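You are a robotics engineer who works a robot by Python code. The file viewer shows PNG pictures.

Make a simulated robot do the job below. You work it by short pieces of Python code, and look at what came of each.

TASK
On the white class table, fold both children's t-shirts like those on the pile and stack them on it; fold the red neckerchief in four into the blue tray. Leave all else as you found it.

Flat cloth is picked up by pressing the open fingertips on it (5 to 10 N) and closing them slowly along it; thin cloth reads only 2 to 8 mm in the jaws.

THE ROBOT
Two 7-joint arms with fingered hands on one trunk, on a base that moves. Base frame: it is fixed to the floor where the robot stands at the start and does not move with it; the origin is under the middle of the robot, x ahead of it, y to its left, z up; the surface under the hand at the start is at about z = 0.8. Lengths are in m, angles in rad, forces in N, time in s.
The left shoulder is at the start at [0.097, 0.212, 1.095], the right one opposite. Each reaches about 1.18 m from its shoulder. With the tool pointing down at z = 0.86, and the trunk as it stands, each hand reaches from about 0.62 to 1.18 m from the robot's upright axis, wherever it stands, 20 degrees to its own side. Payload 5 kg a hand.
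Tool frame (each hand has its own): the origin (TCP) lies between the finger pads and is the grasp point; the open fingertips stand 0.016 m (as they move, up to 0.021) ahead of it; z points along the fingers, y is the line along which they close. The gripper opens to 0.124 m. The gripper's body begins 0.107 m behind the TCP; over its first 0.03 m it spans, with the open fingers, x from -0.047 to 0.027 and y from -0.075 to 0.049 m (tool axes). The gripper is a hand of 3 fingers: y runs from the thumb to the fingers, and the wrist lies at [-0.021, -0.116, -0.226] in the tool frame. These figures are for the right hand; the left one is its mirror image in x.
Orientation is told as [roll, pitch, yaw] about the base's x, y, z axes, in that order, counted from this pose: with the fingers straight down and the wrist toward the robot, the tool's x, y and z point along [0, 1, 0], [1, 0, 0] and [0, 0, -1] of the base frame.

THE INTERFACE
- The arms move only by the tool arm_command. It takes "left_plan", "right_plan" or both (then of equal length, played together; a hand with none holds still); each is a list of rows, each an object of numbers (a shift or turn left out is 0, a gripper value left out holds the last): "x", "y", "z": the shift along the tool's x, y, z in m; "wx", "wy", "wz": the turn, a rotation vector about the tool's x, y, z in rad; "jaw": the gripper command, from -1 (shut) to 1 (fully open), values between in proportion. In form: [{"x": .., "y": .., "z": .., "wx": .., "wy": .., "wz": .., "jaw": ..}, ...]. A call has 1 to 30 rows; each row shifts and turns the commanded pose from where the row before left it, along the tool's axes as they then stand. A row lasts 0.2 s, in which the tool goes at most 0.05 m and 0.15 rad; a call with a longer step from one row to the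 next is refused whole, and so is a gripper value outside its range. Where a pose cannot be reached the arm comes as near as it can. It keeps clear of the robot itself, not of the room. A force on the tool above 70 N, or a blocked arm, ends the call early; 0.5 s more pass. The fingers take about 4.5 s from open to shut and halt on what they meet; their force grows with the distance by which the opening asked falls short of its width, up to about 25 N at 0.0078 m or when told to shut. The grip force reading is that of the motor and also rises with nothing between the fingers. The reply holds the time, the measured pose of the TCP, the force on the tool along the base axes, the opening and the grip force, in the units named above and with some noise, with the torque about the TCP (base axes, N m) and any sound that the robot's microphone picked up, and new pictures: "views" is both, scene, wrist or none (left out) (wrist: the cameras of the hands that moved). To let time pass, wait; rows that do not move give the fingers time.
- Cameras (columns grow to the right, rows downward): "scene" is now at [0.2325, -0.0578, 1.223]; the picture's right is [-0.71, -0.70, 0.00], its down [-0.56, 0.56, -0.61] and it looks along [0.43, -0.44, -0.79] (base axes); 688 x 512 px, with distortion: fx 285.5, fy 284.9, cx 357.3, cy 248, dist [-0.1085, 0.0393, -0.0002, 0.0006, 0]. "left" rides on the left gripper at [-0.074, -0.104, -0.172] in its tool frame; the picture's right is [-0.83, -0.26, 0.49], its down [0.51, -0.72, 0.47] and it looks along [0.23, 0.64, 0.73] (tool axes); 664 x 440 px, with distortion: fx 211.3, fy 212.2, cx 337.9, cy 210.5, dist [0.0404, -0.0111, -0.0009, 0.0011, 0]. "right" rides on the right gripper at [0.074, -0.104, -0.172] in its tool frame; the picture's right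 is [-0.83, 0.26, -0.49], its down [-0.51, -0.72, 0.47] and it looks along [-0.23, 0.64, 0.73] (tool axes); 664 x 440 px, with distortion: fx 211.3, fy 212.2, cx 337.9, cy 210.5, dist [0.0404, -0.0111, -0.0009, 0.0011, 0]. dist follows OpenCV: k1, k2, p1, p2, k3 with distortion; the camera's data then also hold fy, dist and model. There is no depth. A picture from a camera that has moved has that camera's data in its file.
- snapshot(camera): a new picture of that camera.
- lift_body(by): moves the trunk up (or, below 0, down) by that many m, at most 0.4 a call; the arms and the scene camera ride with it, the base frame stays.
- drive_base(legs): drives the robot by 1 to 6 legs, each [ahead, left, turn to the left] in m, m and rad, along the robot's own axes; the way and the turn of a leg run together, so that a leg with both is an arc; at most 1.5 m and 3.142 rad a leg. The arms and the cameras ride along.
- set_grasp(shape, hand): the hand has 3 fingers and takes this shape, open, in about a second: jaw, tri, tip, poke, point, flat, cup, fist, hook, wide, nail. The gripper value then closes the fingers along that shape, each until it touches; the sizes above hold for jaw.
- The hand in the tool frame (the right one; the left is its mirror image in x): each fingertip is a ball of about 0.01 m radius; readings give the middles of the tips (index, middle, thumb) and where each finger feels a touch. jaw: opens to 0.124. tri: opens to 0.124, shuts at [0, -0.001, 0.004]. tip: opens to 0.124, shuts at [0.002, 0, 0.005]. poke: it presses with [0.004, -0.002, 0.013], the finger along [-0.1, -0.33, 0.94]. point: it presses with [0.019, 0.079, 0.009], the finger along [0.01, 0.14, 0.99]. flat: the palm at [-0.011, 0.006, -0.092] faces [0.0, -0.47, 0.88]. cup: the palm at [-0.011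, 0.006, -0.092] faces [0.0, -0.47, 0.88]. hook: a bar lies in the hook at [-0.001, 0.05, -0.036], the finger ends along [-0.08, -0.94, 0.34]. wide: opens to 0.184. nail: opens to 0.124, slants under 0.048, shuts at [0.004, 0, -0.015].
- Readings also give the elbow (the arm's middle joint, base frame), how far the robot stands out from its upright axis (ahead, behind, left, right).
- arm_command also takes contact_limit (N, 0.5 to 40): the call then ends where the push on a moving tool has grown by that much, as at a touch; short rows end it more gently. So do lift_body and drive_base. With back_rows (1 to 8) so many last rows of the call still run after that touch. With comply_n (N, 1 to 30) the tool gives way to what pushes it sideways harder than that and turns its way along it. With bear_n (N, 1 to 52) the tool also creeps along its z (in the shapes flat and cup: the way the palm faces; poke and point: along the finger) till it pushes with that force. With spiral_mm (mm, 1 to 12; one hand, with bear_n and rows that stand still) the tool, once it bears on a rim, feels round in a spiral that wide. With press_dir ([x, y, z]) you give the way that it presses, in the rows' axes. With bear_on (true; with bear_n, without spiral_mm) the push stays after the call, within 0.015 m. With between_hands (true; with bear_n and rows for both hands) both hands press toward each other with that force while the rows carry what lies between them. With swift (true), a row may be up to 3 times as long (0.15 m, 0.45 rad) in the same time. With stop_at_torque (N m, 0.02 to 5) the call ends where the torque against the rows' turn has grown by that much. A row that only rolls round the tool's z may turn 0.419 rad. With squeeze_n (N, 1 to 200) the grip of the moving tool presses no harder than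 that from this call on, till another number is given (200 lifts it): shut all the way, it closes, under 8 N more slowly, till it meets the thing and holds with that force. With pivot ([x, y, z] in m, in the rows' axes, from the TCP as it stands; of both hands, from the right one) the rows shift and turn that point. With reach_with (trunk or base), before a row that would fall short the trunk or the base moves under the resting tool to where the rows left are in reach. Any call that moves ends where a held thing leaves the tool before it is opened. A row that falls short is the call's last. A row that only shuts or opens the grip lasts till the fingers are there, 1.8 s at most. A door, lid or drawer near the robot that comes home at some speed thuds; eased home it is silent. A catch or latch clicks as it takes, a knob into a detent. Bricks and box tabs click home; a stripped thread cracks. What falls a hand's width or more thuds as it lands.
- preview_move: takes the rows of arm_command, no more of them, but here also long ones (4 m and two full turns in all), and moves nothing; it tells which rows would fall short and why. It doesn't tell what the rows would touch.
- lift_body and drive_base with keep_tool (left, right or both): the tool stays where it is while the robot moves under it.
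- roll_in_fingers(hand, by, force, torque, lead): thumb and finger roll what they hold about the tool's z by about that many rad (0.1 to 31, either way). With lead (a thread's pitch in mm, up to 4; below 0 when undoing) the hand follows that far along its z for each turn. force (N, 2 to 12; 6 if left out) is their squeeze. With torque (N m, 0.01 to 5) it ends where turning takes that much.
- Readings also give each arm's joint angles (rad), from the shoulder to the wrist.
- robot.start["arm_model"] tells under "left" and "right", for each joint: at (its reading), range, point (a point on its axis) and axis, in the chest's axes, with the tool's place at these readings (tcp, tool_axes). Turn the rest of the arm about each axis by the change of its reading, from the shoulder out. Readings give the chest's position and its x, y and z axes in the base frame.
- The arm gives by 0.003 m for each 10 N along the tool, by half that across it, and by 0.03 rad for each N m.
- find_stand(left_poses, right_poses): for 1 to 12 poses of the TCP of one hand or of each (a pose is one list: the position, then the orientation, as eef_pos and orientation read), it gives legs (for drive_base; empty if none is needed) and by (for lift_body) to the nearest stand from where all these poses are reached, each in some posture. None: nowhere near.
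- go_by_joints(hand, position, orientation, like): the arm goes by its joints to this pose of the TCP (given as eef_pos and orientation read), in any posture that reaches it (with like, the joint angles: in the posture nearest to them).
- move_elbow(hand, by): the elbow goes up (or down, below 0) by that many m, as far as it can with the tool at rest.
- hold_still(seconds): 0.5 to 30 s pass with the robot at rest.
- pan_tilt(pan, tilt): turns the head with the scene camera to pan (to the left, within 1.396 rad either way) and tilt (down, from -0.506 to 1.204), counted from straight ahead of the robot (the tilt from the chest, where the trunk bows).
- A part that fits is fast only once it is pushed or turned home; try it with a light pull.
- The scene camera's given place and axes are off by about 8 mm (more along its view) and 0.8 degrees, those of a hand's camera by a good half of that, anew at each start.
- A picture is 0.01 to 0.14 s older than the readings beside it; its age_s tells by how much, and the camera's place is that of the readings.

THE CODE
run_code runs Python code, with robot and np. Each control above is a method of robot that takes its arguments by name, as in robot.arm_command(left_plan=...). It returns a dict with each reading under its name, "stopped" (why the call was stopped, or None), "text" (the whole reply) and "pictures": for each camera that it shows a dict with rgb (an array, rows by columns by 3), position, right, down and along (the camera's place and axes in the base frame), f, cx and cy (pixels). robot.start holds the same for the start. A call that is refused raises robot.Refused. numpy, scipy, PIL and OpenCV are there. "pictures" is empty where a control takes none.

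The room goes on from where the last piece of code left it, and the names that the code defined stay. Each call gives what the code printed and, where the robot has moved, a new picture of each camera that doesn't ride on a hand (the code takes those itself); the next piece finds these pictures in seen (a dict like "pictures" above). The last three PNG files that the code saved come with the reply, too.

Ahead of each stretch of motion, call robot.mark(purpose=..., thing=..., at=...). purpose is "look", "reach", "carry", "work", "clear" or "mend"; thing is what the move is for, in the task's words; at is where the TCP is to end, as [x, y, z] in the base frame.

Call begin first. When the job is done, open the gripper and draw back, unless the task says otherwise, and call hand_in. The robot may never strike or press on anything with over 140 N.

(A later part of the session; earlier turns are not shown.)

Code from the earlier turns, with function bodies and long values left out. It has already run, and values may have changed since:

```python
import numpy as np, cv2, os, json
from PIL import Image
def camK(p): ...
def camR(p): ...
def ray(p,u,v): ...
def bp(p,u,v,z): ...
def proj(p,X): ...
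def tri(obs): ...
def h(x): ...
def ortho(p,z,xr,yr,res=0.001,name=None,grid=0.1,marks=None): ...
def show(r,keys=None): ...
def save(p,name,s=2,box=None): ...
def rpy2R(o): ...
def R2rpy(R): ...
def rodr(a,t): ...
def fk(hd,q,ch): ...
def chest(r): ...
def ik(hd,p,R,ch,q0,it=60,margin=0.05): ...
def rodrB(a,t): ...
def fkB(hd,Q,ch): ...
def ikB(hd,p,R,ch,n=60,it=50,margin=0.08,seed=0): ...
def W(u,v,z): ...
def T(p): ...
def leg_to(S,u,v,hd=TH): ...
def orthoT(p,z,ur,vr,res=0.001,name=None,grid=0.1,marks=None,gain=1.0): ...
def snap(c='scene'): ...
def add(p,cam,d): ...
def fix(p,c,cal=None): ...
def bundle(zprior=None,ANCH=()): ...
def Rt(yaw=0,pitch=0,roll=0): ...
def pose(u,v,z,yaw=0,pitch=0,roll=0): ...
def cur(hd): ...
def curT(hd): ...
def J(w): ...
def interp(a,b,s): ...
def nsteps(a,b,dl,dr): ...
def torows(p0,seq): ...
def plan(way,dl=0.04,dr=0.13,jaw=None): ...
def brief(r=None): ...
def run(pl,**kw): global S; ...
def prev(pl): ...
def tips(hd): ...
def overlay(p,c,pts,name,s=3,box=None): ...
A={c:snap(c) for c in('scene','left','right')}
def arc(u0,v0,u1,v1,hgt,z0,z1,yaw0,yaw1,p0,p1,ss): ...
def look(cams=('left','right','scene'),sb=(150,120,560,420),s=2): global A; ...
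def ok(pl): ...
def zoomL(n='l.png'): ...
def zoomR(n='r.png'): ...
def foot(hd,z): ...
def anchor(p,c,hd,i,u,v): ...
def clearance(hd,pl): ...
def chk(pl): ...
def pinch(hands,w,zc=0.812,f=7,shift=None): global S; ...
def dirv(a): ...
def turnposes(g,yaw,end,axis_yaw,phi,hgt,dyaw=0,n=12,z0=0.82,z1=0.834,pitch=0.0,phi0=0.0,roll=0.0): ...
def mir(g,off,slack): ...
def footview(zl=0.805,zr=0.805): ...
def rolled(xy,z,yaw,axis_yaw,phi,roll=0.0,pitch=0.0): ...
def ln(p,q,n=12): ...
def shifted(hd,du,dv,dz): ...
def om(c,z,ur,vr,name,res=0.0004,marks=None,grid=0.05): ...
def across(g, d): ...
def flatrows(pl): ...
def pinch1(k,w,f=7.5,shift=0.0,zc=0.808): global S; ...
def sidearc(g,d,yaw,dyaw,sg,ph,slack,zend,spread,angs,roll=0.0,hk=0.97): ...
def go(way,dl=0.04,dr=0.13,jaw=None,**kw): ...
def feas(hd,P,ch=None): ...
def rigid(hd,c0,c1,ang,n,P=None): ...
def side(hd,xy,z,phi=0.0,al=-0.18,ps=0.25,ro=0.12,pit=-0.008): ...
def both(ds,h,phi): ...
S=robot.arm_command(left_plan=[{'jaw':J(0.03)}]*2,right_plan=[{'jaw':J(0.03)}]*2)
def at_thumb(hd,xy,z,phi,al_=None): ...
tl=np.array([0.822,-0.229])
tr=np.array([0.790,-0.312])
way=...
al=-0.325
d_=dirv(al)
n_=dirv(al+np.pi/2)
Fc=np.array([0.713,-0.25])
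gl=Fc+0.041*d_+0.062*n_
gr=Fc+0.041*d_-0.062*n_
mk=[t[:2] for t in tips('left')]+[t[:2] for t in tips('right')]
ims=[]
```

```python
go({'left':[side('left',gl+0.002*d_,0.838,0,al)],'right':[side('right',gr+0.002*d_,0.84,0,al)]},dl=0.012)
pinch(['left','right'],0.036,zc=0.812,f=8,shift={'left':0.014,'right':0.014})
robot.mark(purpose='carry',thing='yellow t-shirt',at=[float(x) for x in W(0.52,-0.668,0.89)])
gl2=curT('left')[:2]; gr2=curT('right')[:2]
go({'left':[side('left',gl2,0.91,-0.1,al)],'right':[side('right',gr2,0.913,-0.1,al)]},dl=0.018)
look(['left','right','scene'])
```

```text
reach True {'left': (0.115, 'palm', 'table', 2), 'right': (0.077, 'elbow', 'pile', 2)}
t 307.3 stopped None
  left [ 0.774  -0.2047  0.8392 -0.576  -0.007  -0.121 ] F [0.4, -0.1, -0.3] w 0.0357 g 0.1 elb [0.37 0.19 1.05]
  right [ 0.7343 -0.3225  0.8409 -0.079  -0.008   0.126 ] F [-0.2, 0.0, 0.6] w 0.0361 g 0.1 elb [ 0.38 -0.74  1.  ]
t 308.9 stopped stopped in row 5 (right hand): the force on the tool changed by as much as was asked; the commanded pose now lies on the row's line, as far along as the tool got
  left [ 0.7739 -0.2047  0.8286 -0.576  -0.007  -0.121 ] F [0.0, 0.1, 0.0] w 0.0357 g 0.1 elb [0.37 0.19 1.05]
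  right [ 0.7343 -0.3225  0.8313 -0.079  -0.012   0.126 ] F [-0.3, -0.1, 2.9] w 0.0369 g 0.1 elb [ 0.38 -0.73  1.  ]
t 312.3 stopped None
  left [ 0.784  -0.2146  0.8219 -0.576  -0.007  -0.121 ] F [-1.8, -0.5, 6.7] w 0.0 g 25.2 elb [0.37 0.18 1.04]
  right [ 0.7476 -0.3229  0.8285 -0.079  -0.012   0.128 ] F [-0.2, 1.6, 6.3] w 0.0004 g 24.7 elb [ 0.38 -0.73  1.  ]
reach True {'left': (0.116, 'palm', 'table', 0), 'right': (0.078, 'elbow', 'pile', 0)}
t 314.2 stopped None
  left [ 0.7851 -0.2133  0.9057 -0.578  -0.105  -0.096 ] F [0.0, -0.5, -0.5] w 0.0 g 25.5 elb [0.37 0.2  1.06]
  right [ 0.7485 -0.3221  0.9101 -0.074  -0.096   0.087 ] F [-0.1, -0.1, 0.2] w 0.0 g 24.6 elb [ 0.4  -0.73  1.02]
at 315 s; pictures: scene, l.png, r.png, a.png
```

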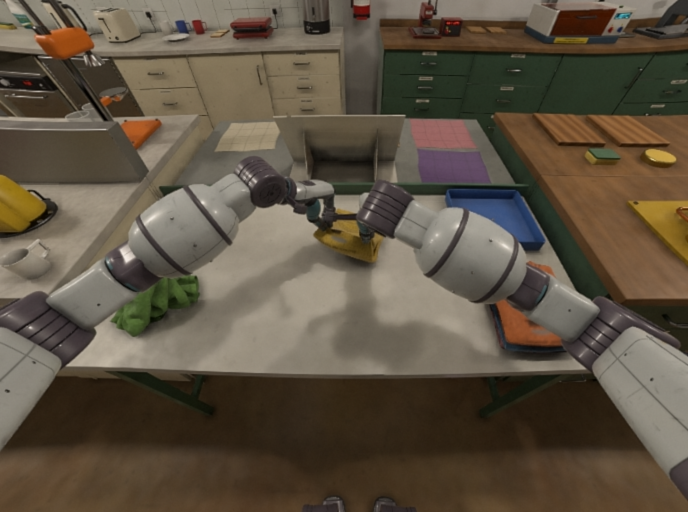

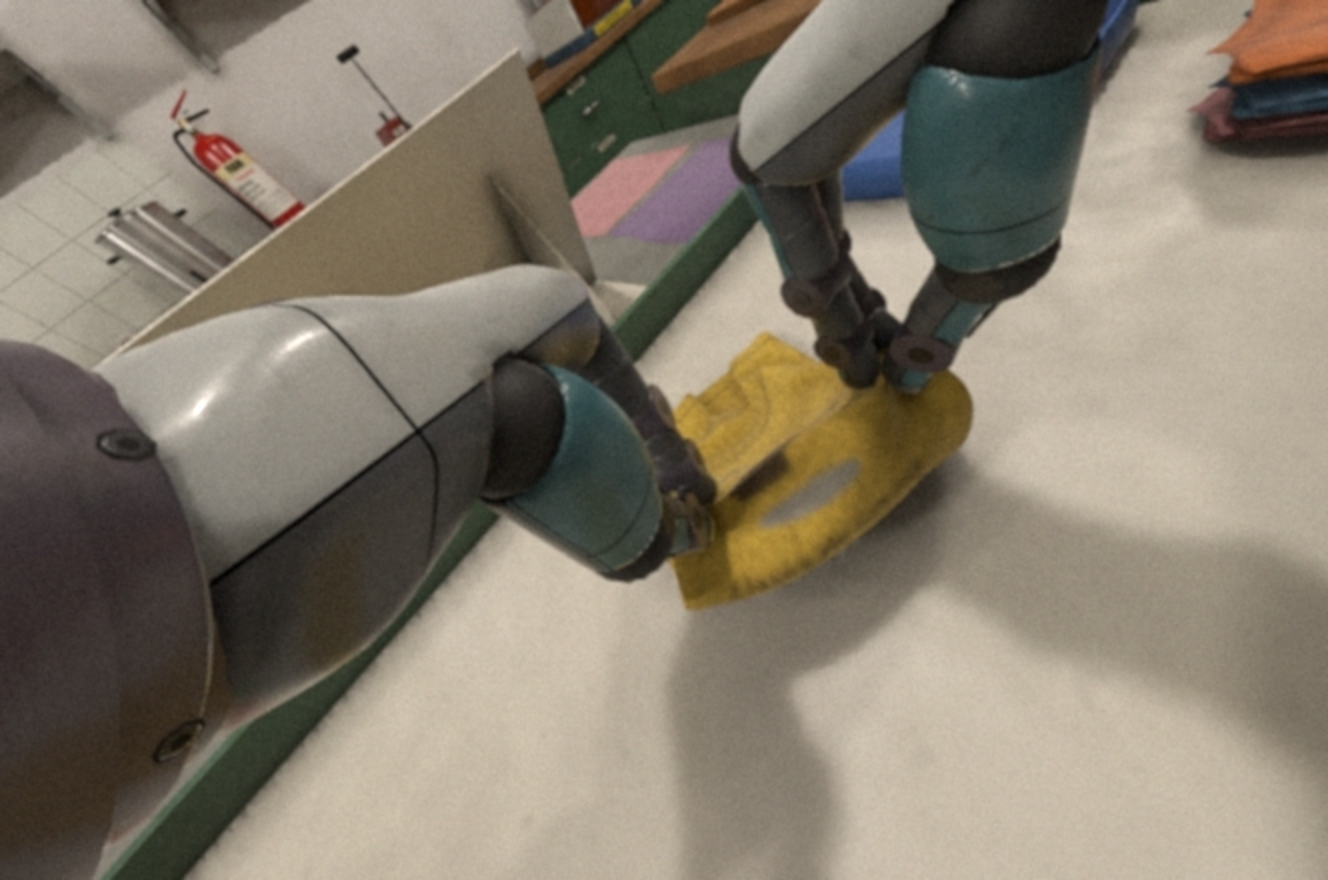

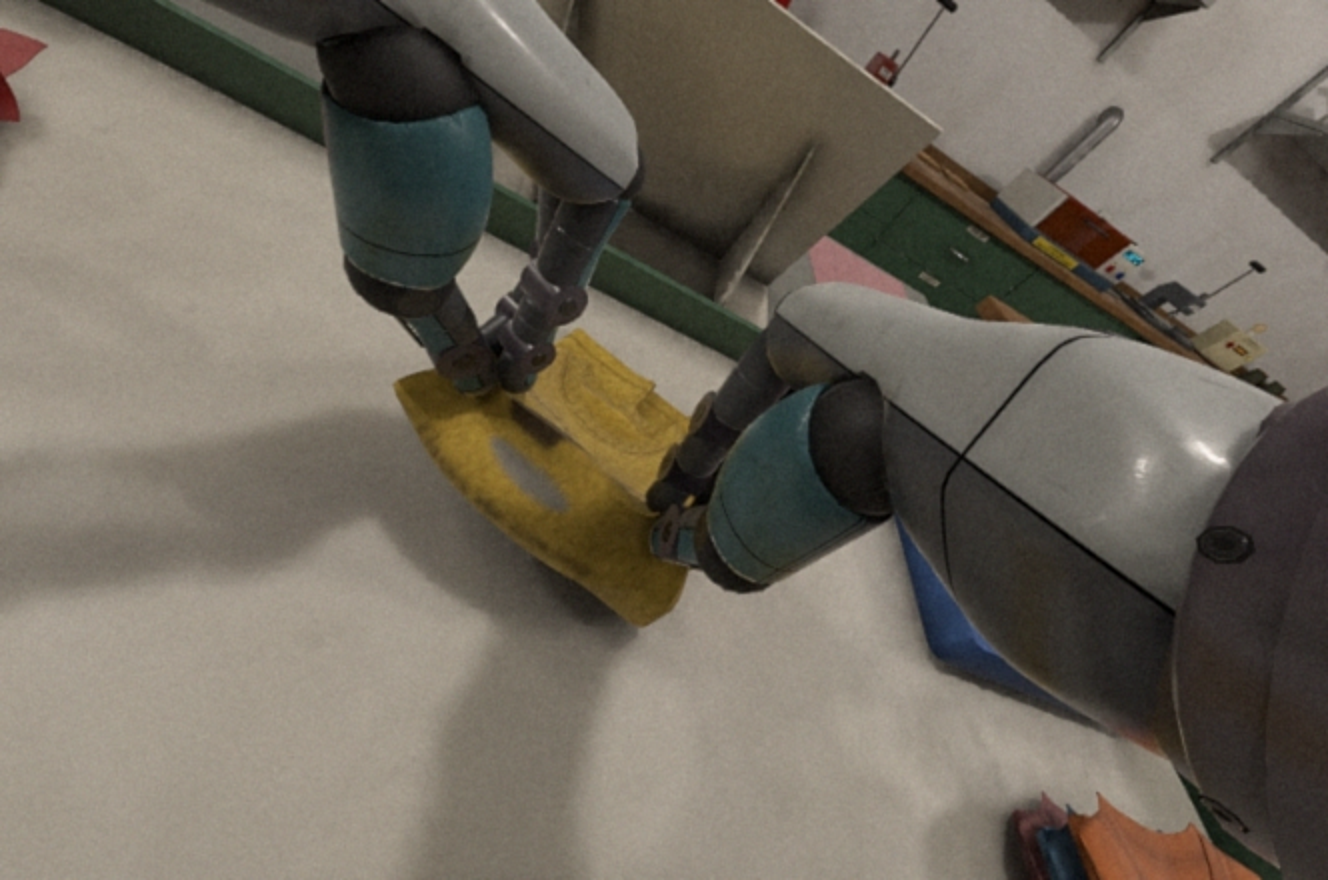

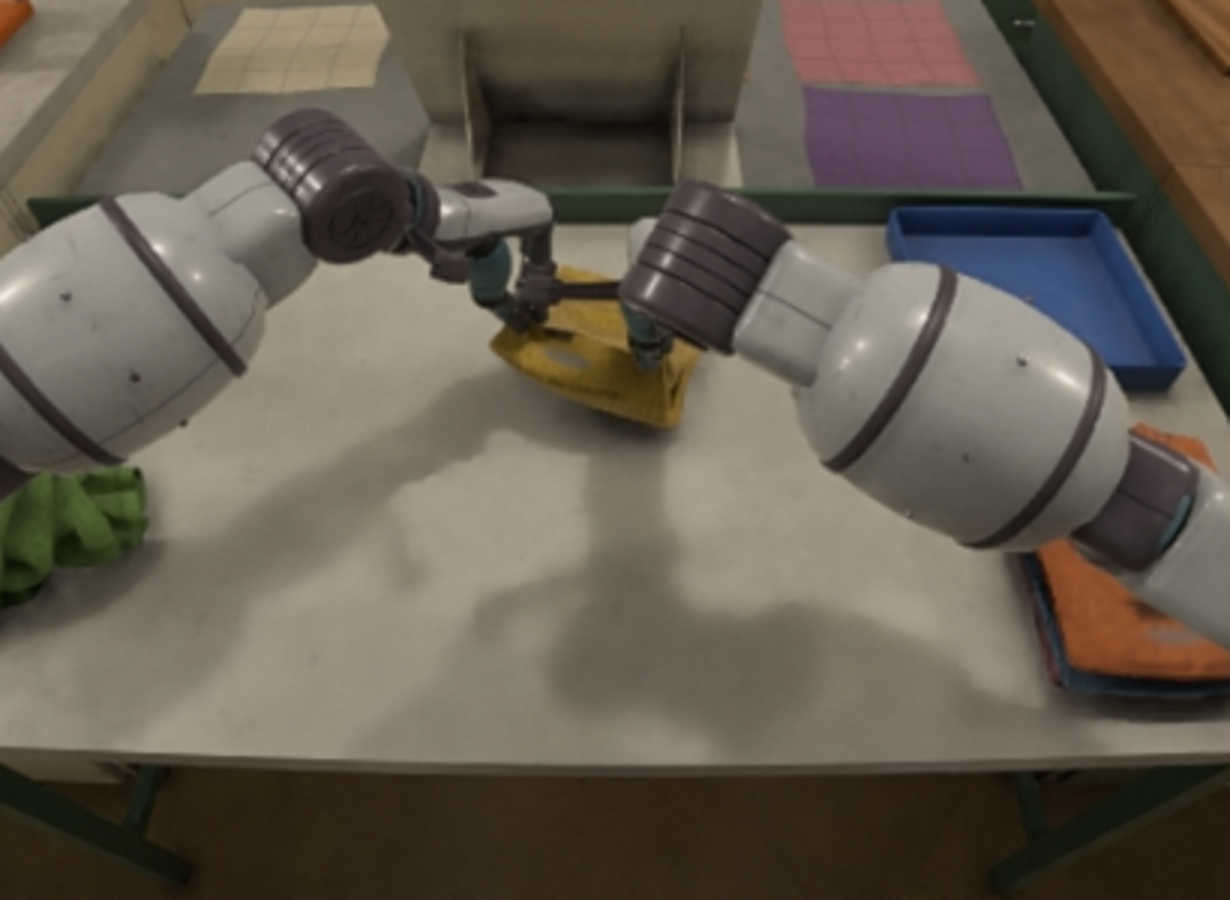

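```python
m0=(gl2+gr2)/2; hw=np.linalg.norm(gl2-gr2)/2; print(m0,hw,np.arctan2(*(gl2-gr2)[::-1])-np.pi/2, (m0-Fc)@d_,(m0-Fc)@n_)
def both2(m,z,phi,a,hw=hw,ps=0.25):
    n=dirv(a+np.pi/2); m=np.array(m)
    return side('left',m+hw*n,z,phi,a,ps), side('right',m-hw*n,z+0.003,phi,a,ps)
P=[both2(m0+0.01*d_,1.0,-0.2,-0.325),both2((0.77,-0.33),1.085,-0.25,-0.27),both2((0.74,-0.5),1.11,-0.25,-0.12),both2((0.70,-0.66),1.11,-0.25,-0.02),both2((0.685,-0.733),1.11,-0.25,0.0)]
go({'left':[p[0] for p in P],'right':[p[1] for p in P]},dl=[0.025,0.03,0.035,0.03,0.018])
look(['left','right','scene'],sb=(380,100,688,400))
```

```text
[ 0.76583588 -0.26874472] 0.057093125680768284 -0.3241912122803057 0.056055317117335884 -0.0008924902317097131
reach True {'left': (0.195, 'elbow', 'table', 0), 'right': (0.093, 'elbow', 'pile', 0)}
t 320.0 stopped None
  left [ 0.6852 -0.6765  1.1083 -0.257  -0.251  -0.056 ] F [0.0, -0.3, -1.0] w 0.0 g 25.1 elb [ 0.55 -0.17  1.19]
  right [ 0.6854 -0.7909  1.1112  0.261  -0.256   0.06  ] F [0.2, -0.1, -0.1] w 0.0 g 25.3 elb [ 0.11 -1.    1.35]
at 321 s; pictures: scene, l.png, r.png, a.png
```

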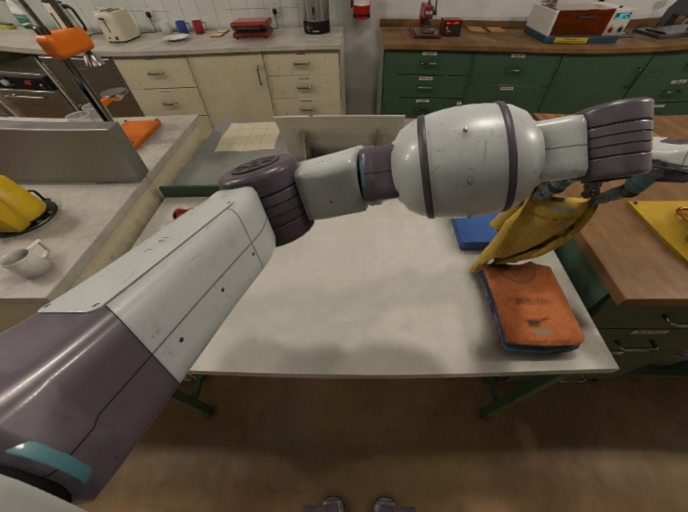

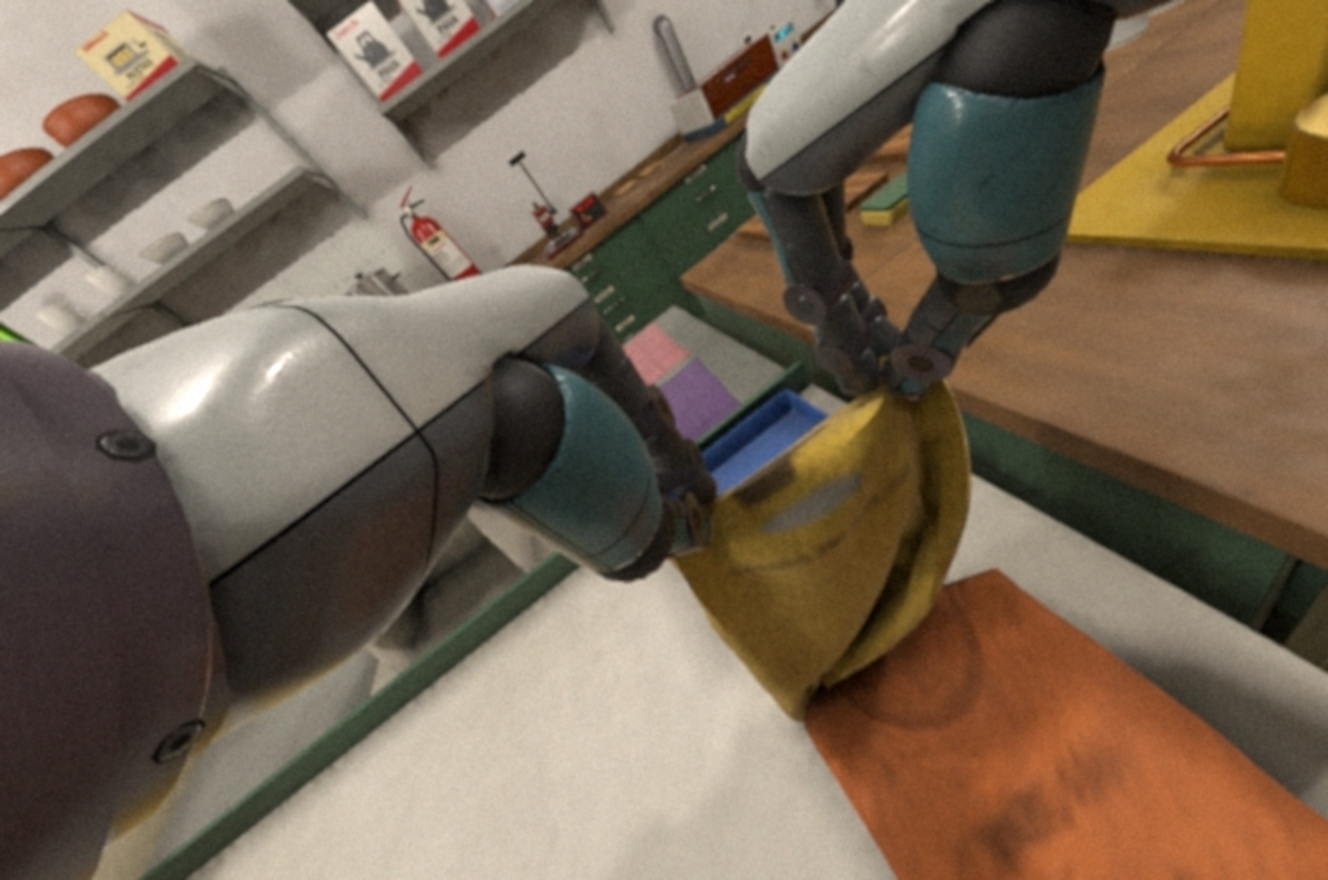

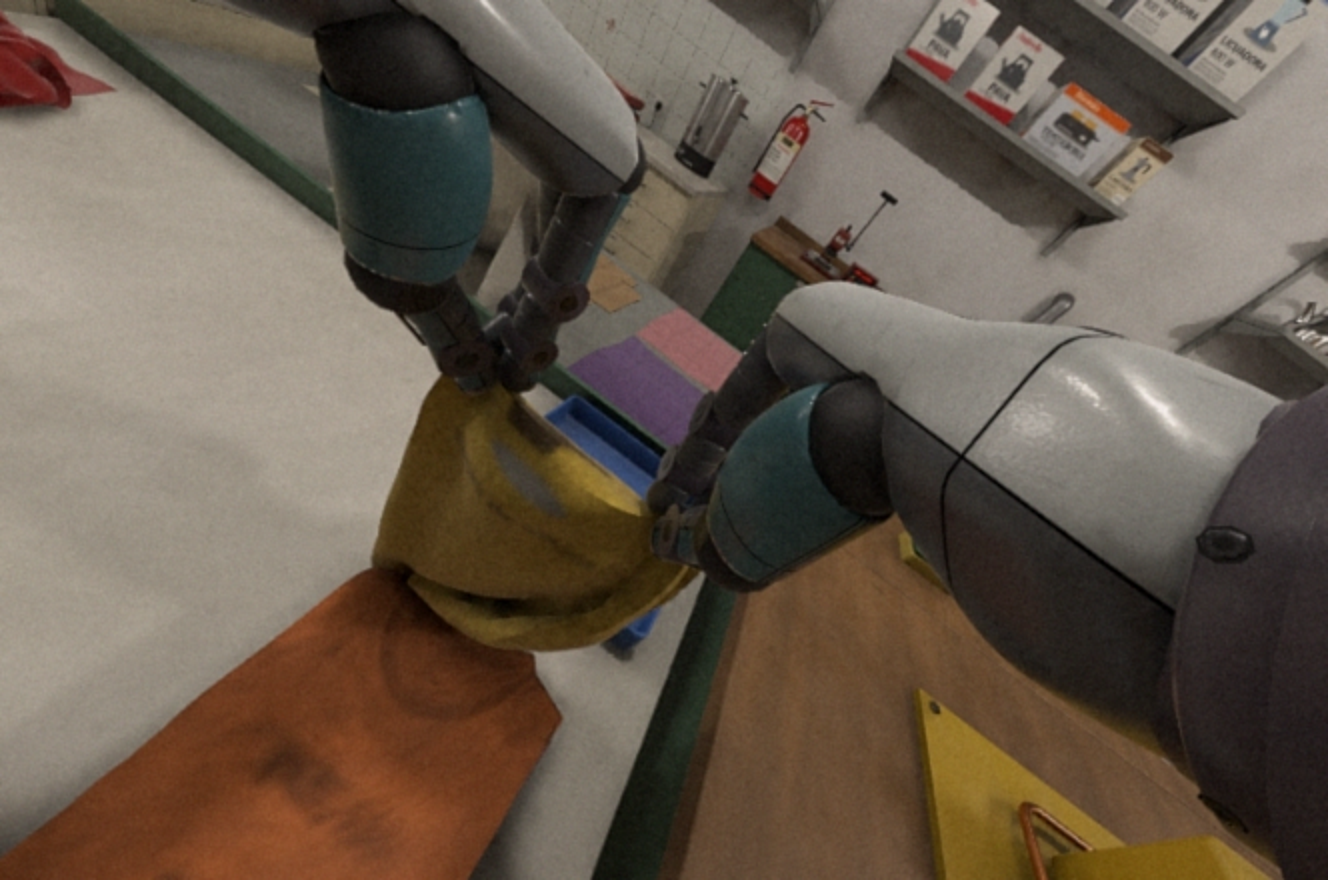

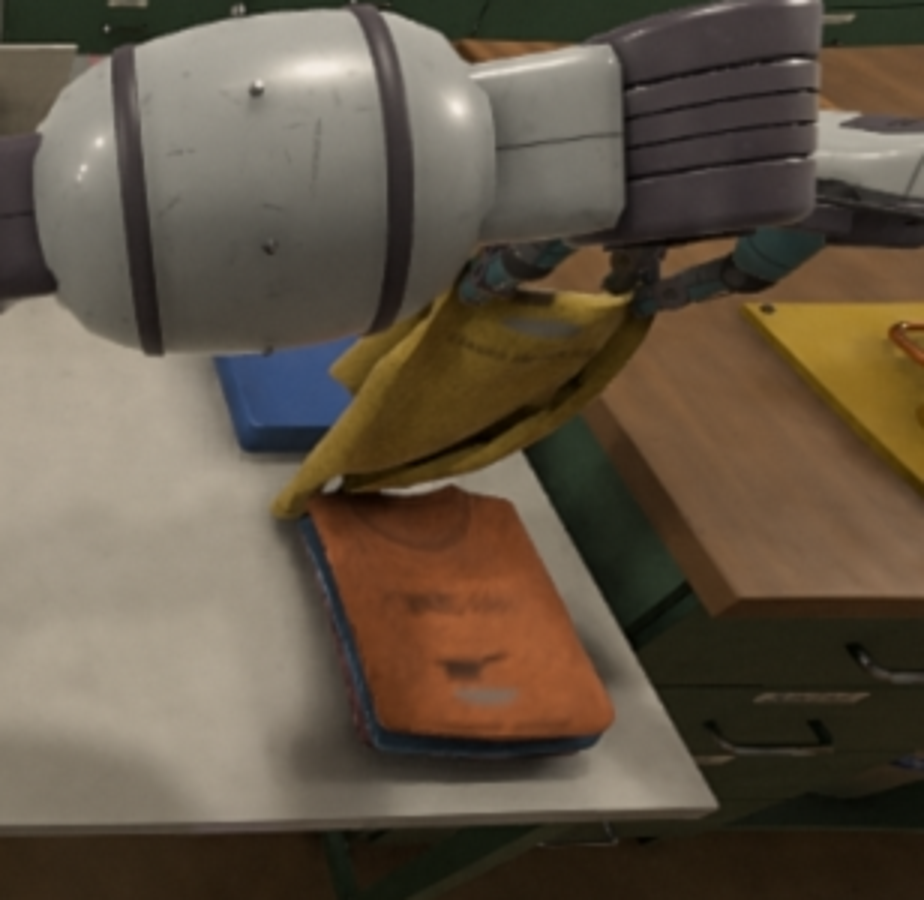

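```python
P=[both2((0.688,-0.725),1.19,-0.25,0.0)]
go({'left':[p[0] for p in P],'right':[p[1] for p in P]},dl=0.014)
look(['left','right','scene'],sb=(380,100,688,400))
om('scene',0.86,(0.40,0.80),(-0.93,-0.55),'o.png',0.0004)
save(A['left'],'l.png',3,(280,150,600,440)); save(A['right'],'r.png',3,(60,150,400,440)); save(A['scene'],'a.png',3,(380,100,688,400))
```

```text
reach True {'left': (0.319, 'elbow', 'table', 0), 'right': (0.299, 'palm', 'bench', 0)}
t 323.4 stopped None
  left [ 0.6879 -0.6679  1.1901 -0.256  -0.251  -0.054 ] F [0.3, -0.2, -0.9] w 0.0 g 25.5 elb [ 0.57 -0.15  1.36]
  right [ 0.688  -0.7822  1.1942  0.26   -0.249   0.061 ] F [0.0, 0.1, -0.2] w 0.0 g 24.9 elb [ 0.12 -1.    1.34]
at 324 s; pictures: scene, l.png, r.png, a.png
```

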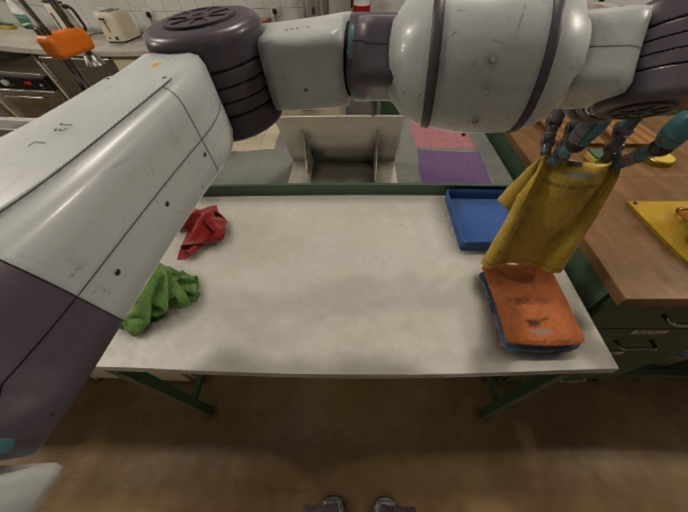

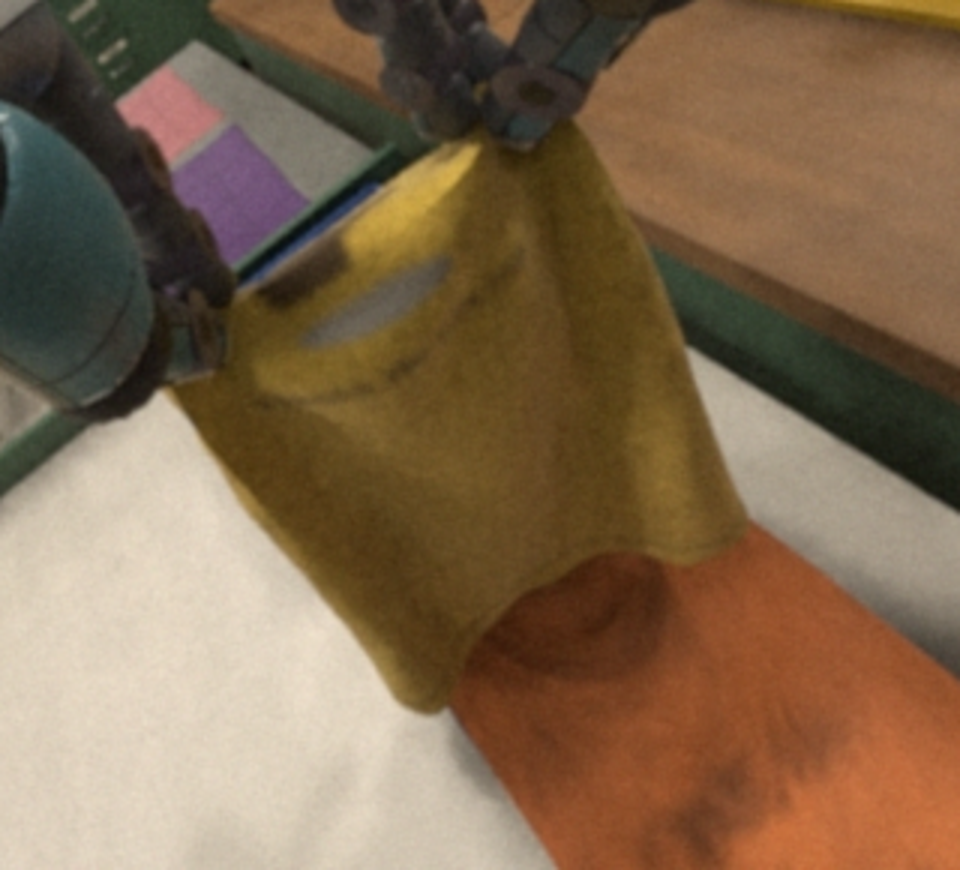

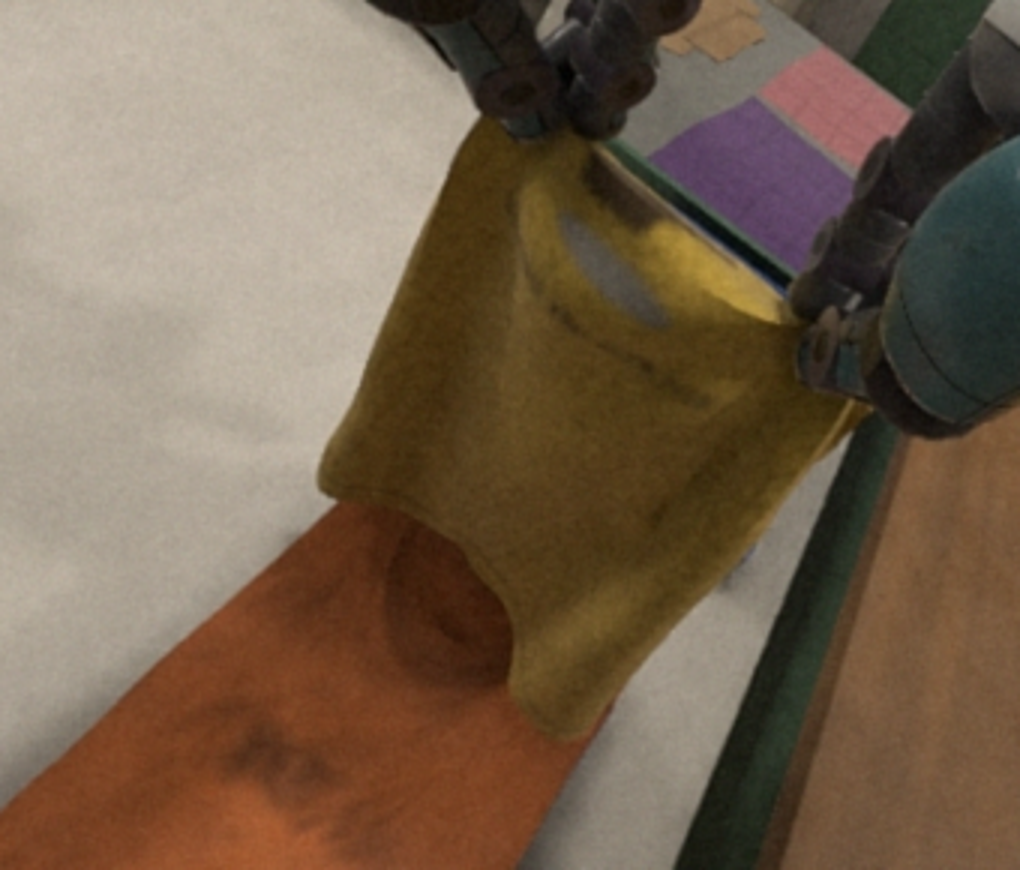

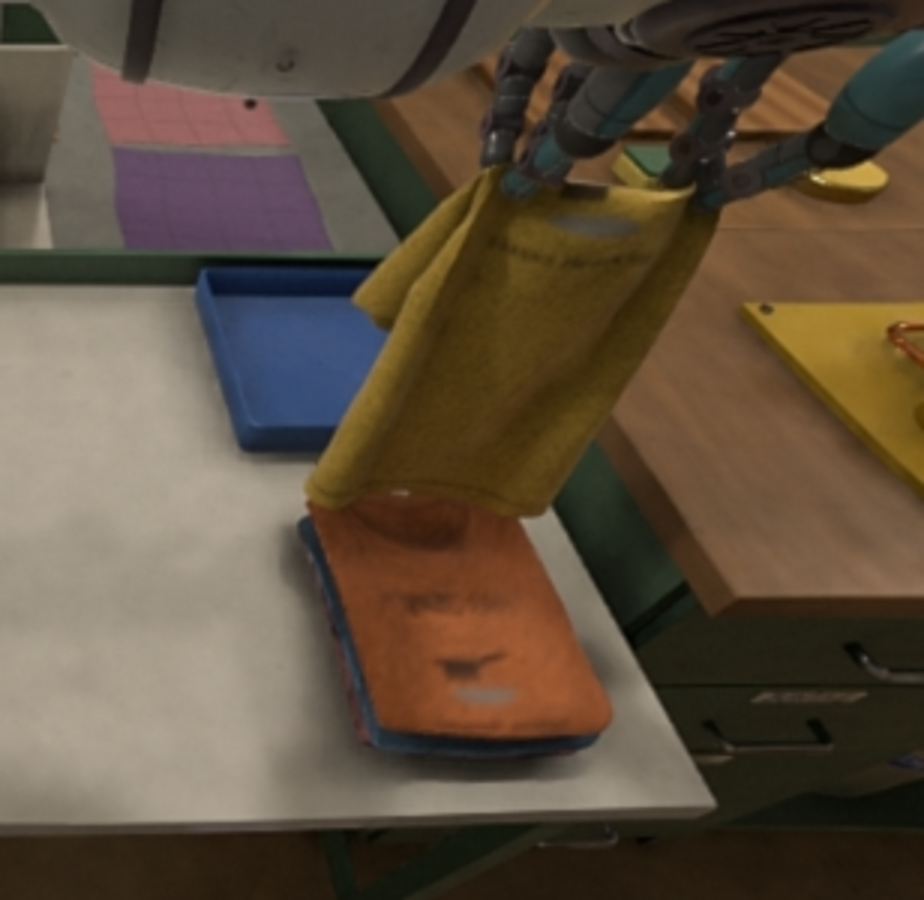

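```python
Lc,Rc,Sc=[fix(A[c],c) for c in ('left','right','scene')]
for o in ([(Lc,280+415/3,150+708/3),(Rc,60+322/3,150+490/3),(Sc,380+310/3,100+498/3)],[(Lc,280+745/3,150+530/3),(Rc,60+583/3,150+735/3),(Sc,380+542/3,100+513/3)]):
    X,e=tri(o); print(T(X).round(3),e)
for z in (1.0,1.03,1.06): print(z,T(bp(Sc,380+385/3,100+330/3,z)).round(3),T(bp(Sc,380+353/3,100+300/3,z)).round(3))
om('scene',0.86,(0.40,0.80),(-0.93,-0.55),'o.png',0.0004)
```

```text
[ 0.657 -0.623  0.883] [0.0045, 0.0066, 0.0031]
[ 0.635 -0.814  0.897] [0.0085, 0.007, 0.0017]
1.0 [ 0.747 -0.672  1.   ] [ 0.785 -0.656  1.   ]
1.03 [ 0.713 -0.648  1.03 ] [ 0.748 -0.634  1.03 ]
1.06 [ 0.679 -0.625  1.06 ] [ 0.712 -0.611  1.06 ]
at 324 s; pictures: o.png
```

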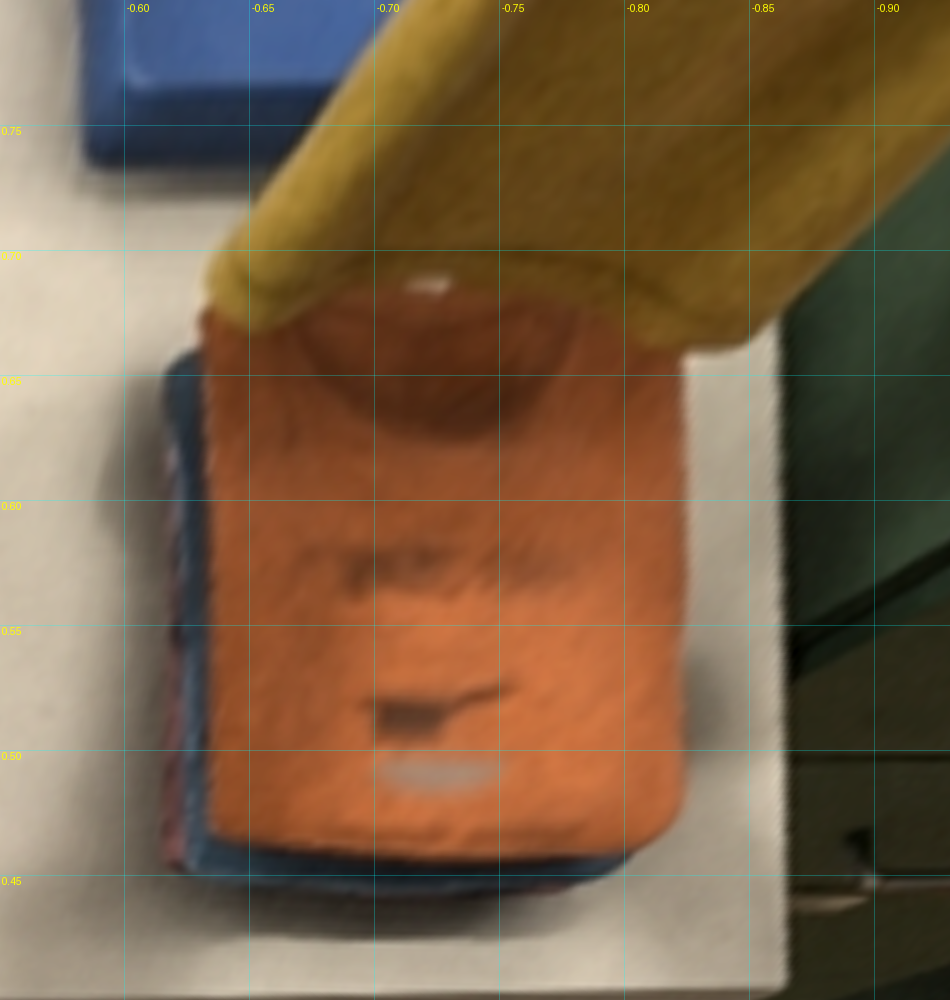

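```python
robot.mark(purpose='mend',thing='yellow t-shirt',at=[float(x) for x in W(0.85,-0.36,0.84)])
P=[both2((0.65,-0.58),1.19,-0.1,0.0),both2((0.61,-0.45),1.16,0.1,0.0),both2((0.61,-0.41),1.115,0.25,0.0),both2((0.66,-0.40),1.06,0.3,0.0),both2((0.74,-0.40),0.985,0.4,0.0),both2((0.82,-0.40),0.91,0.45,0.0),both2((0.875,-0.40),0.85,0.5,0.0)]
go({'left':[p[0] for p in P],'right':[p[1] for p in P]},dl=[0.035,0.03,0.02,0.025,0.03,0.03,0.025])
look(['left','right'])
om('scene',0.815,(0.5,0.98),(-0.6,-0.2),'o.png',0.0005)
```

```text
reach True {'left': (0.101, 'palm', 'rail', 28), 'right': (0.103, 'palm', 'rail', 28)}
t 331.3 stopped None
  left [ 0.8759 -0.3445  0.8497 -0.283   0.476  -0.25  ] F [0.4, -0.1, -0.1] w 0.0 g 24.8 elb [ 0.54 -0.01  1.17]
  right [ 0.8778 -0.4596  0.8495  0.275   0.473   0.244 ] F [0.0, 0.2, 0.7] w 0.0 g 25.4 elb [ 0.48 -0.7   1.1 ]
at 332 s; pictures: scene, l.png, r.png, o.png
```

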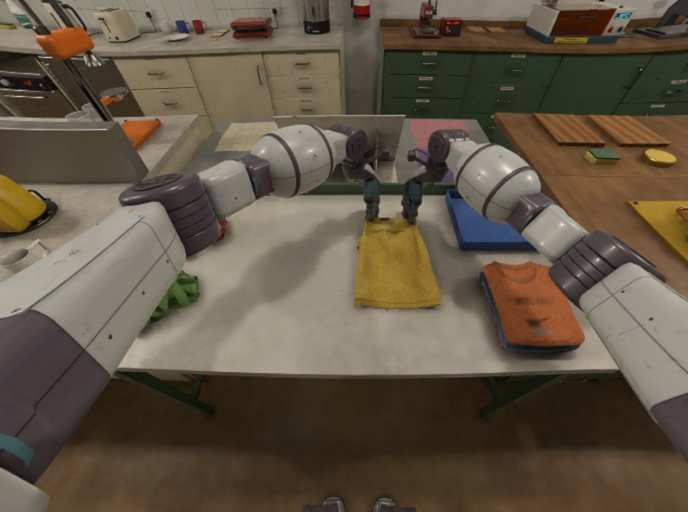

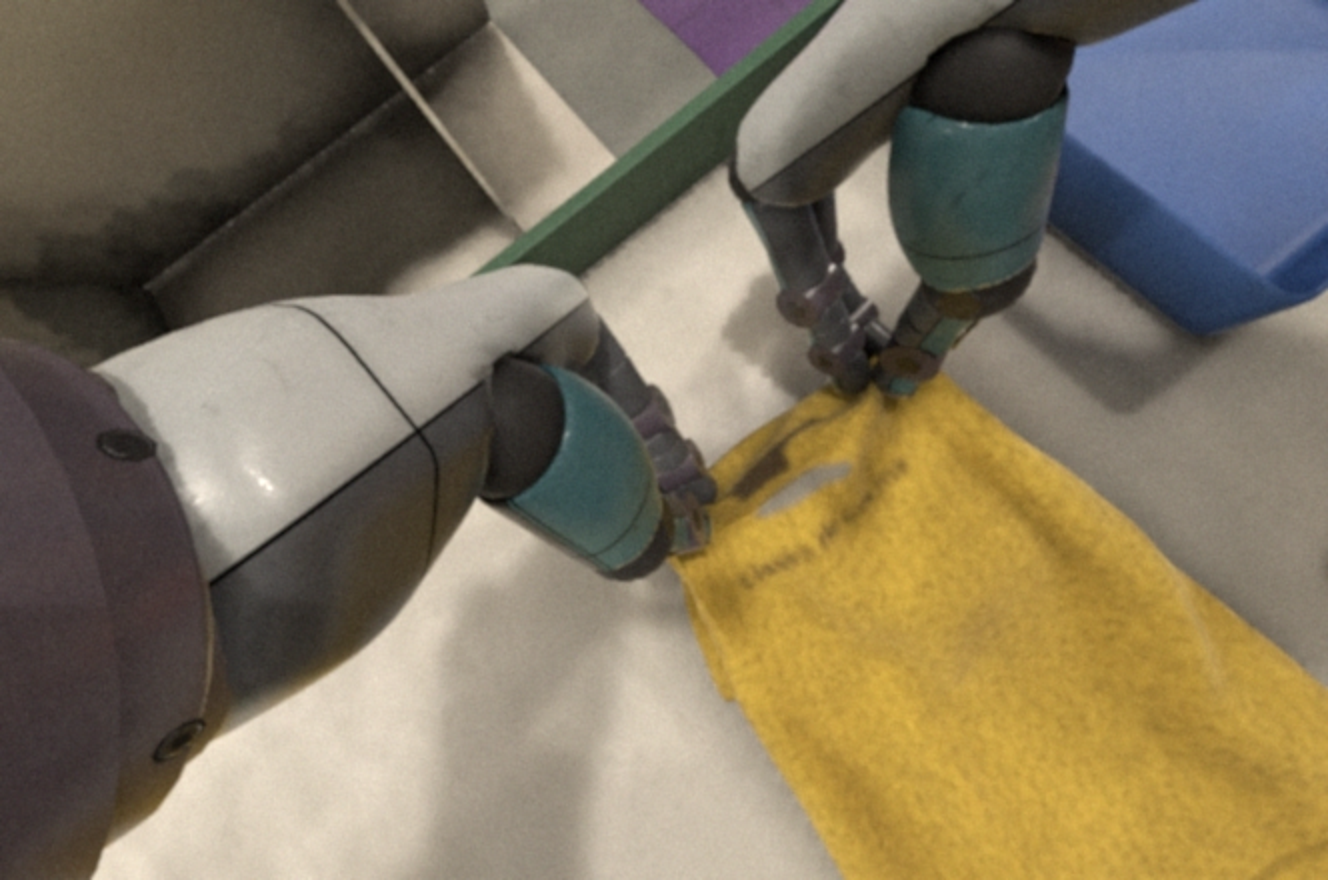

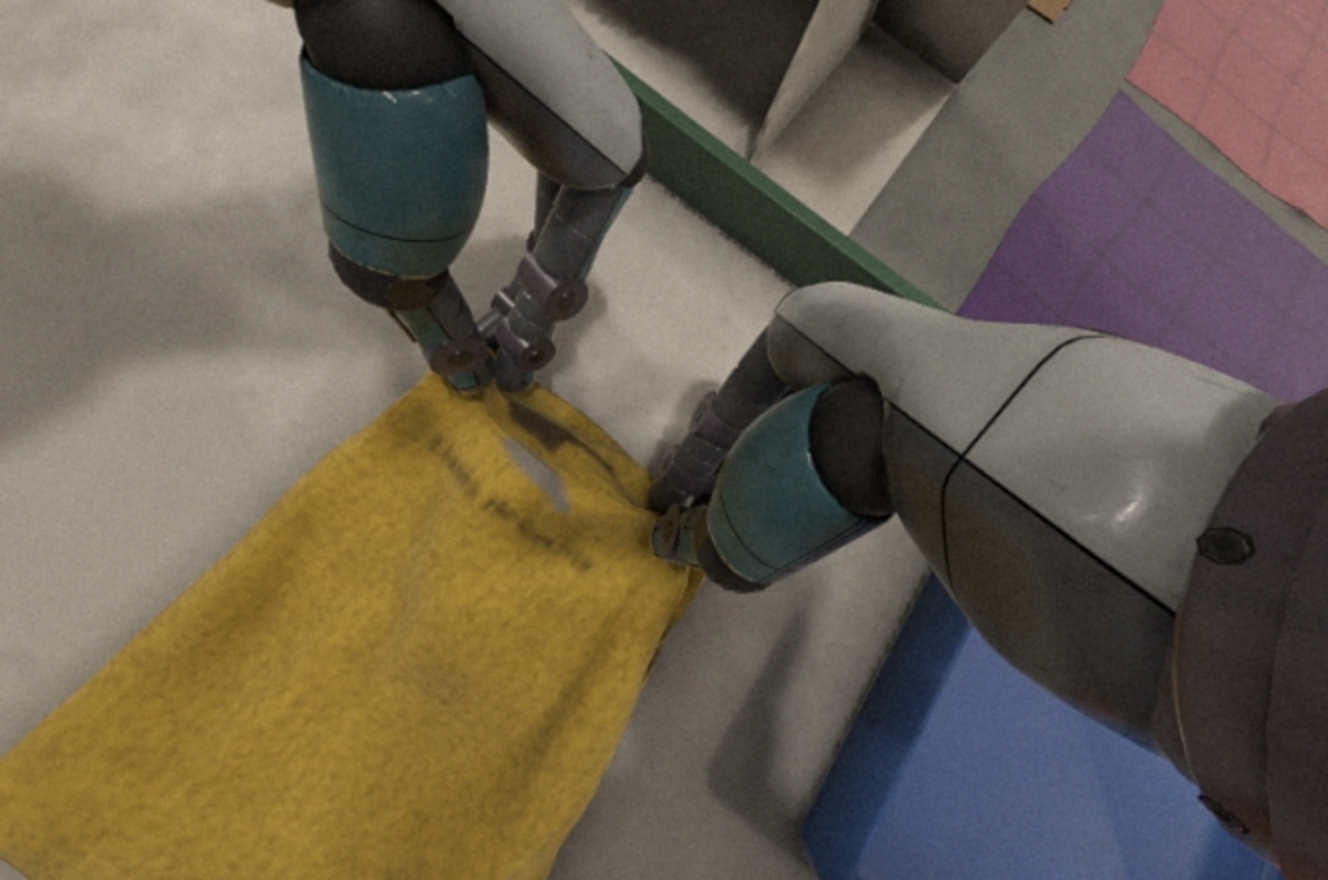

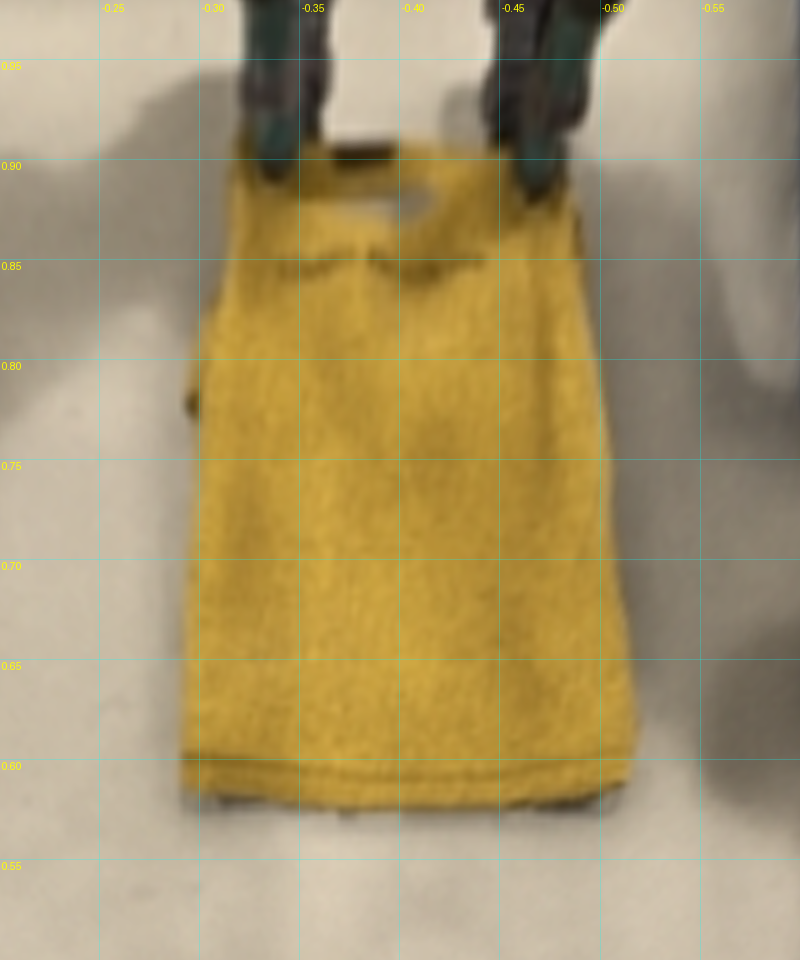

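```python
P=[both2((0.882,-0.40),0.838,0.45,0.0)]
go({'left':[p[0] for p in P],'right':[p[1] for p in P]},dl=0.012)
S=robot.arm_command(left_plan=[{'jaw':J(0.036)}]*2,right_plan=[{'jaw':J(0.036)}]*2); brief()
assert min(S['left_gripper_width'],S['right_gripper_width'])>0.03
P=[both2((0.885,-0.40),0.868,0.3,0.0,0.06),both2((0.83,-0.40),0.872,0.0,0.0,0.064)]
go({'left':[p[0] for p in P],'right':[p[1] for p in P]},dl=0.02)
look(['left','right'])
mk=[t[:2] for t in tips('left')]+[t[:2] for t in tips('right')]
ims=[]
for c in ('left','right'):
    om(c,0.82,(0.70,0.94),(-0.54,-0.26),'t.png',0.0004,grid=0.02,marks=mk); ims.append(np.array(Image.open('t.png').convert('RGB')))
Image.fromarray(np.hstack(ims)).save('t.png')
```

```text
reach True {'left': (0.094, 'palm', 'rail', 1), 'right': (0.096, 'palm', 'rail', 1)}
t 333.1 stopped None
  left [ 0.8826 -0.3431  0.8374 -0.281   0.433  -0.246 ] F [0.0, -0.3, 0.1] w 0.0 g 25.1 elb [ 0.54 -0.01  1.16]
  right [ 0.881  -0.4569  0.8414  0.275   0.429   0.241 ] F [-0.1, -0.2, 0.6] w 0.0 g 24.9 elb [ 0.48 -0.7   1.09]
t 334.8 stopped None
  left [ 0.8825 -0.343   0.8373 -0.281   0.433  -0.244 ] F [0.2, -0.2, -0.4] w 0.0365 g 0.1 elb [ 0.54 -0.01  1.16]
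  right [ 0.8812 -0.4569  0.8415  0.275   0.429   0.243 ] F [-0.1, -0.1, 0.4] w 0.0357 g 0.0 elb [ 0.48 -0.7   1.1 ]
reach True {'left': (0.111, 'palm', 'rail', 0), 'right': (0.111, 'palm', 'tray', 0)}
t 337.0 stopped None
  left [ 0.8303 -0.336   0.8715 -0.245  -0.012  -0.117 ] F [0.1, -0.2, -0.5] w 0.0361 g 0.0 elb [0.5  0.11 1.17]
  right [ 0.8297 -0.4645  0.8764  0.251  -0.009   0.117 ] F [-0.4, -0.1, 0.3] w 0.0357 g 0.0 elb [ 0.38 -0.81  1.07]
at 337 s; pictures: scene, l.png, r.png, t.png
```

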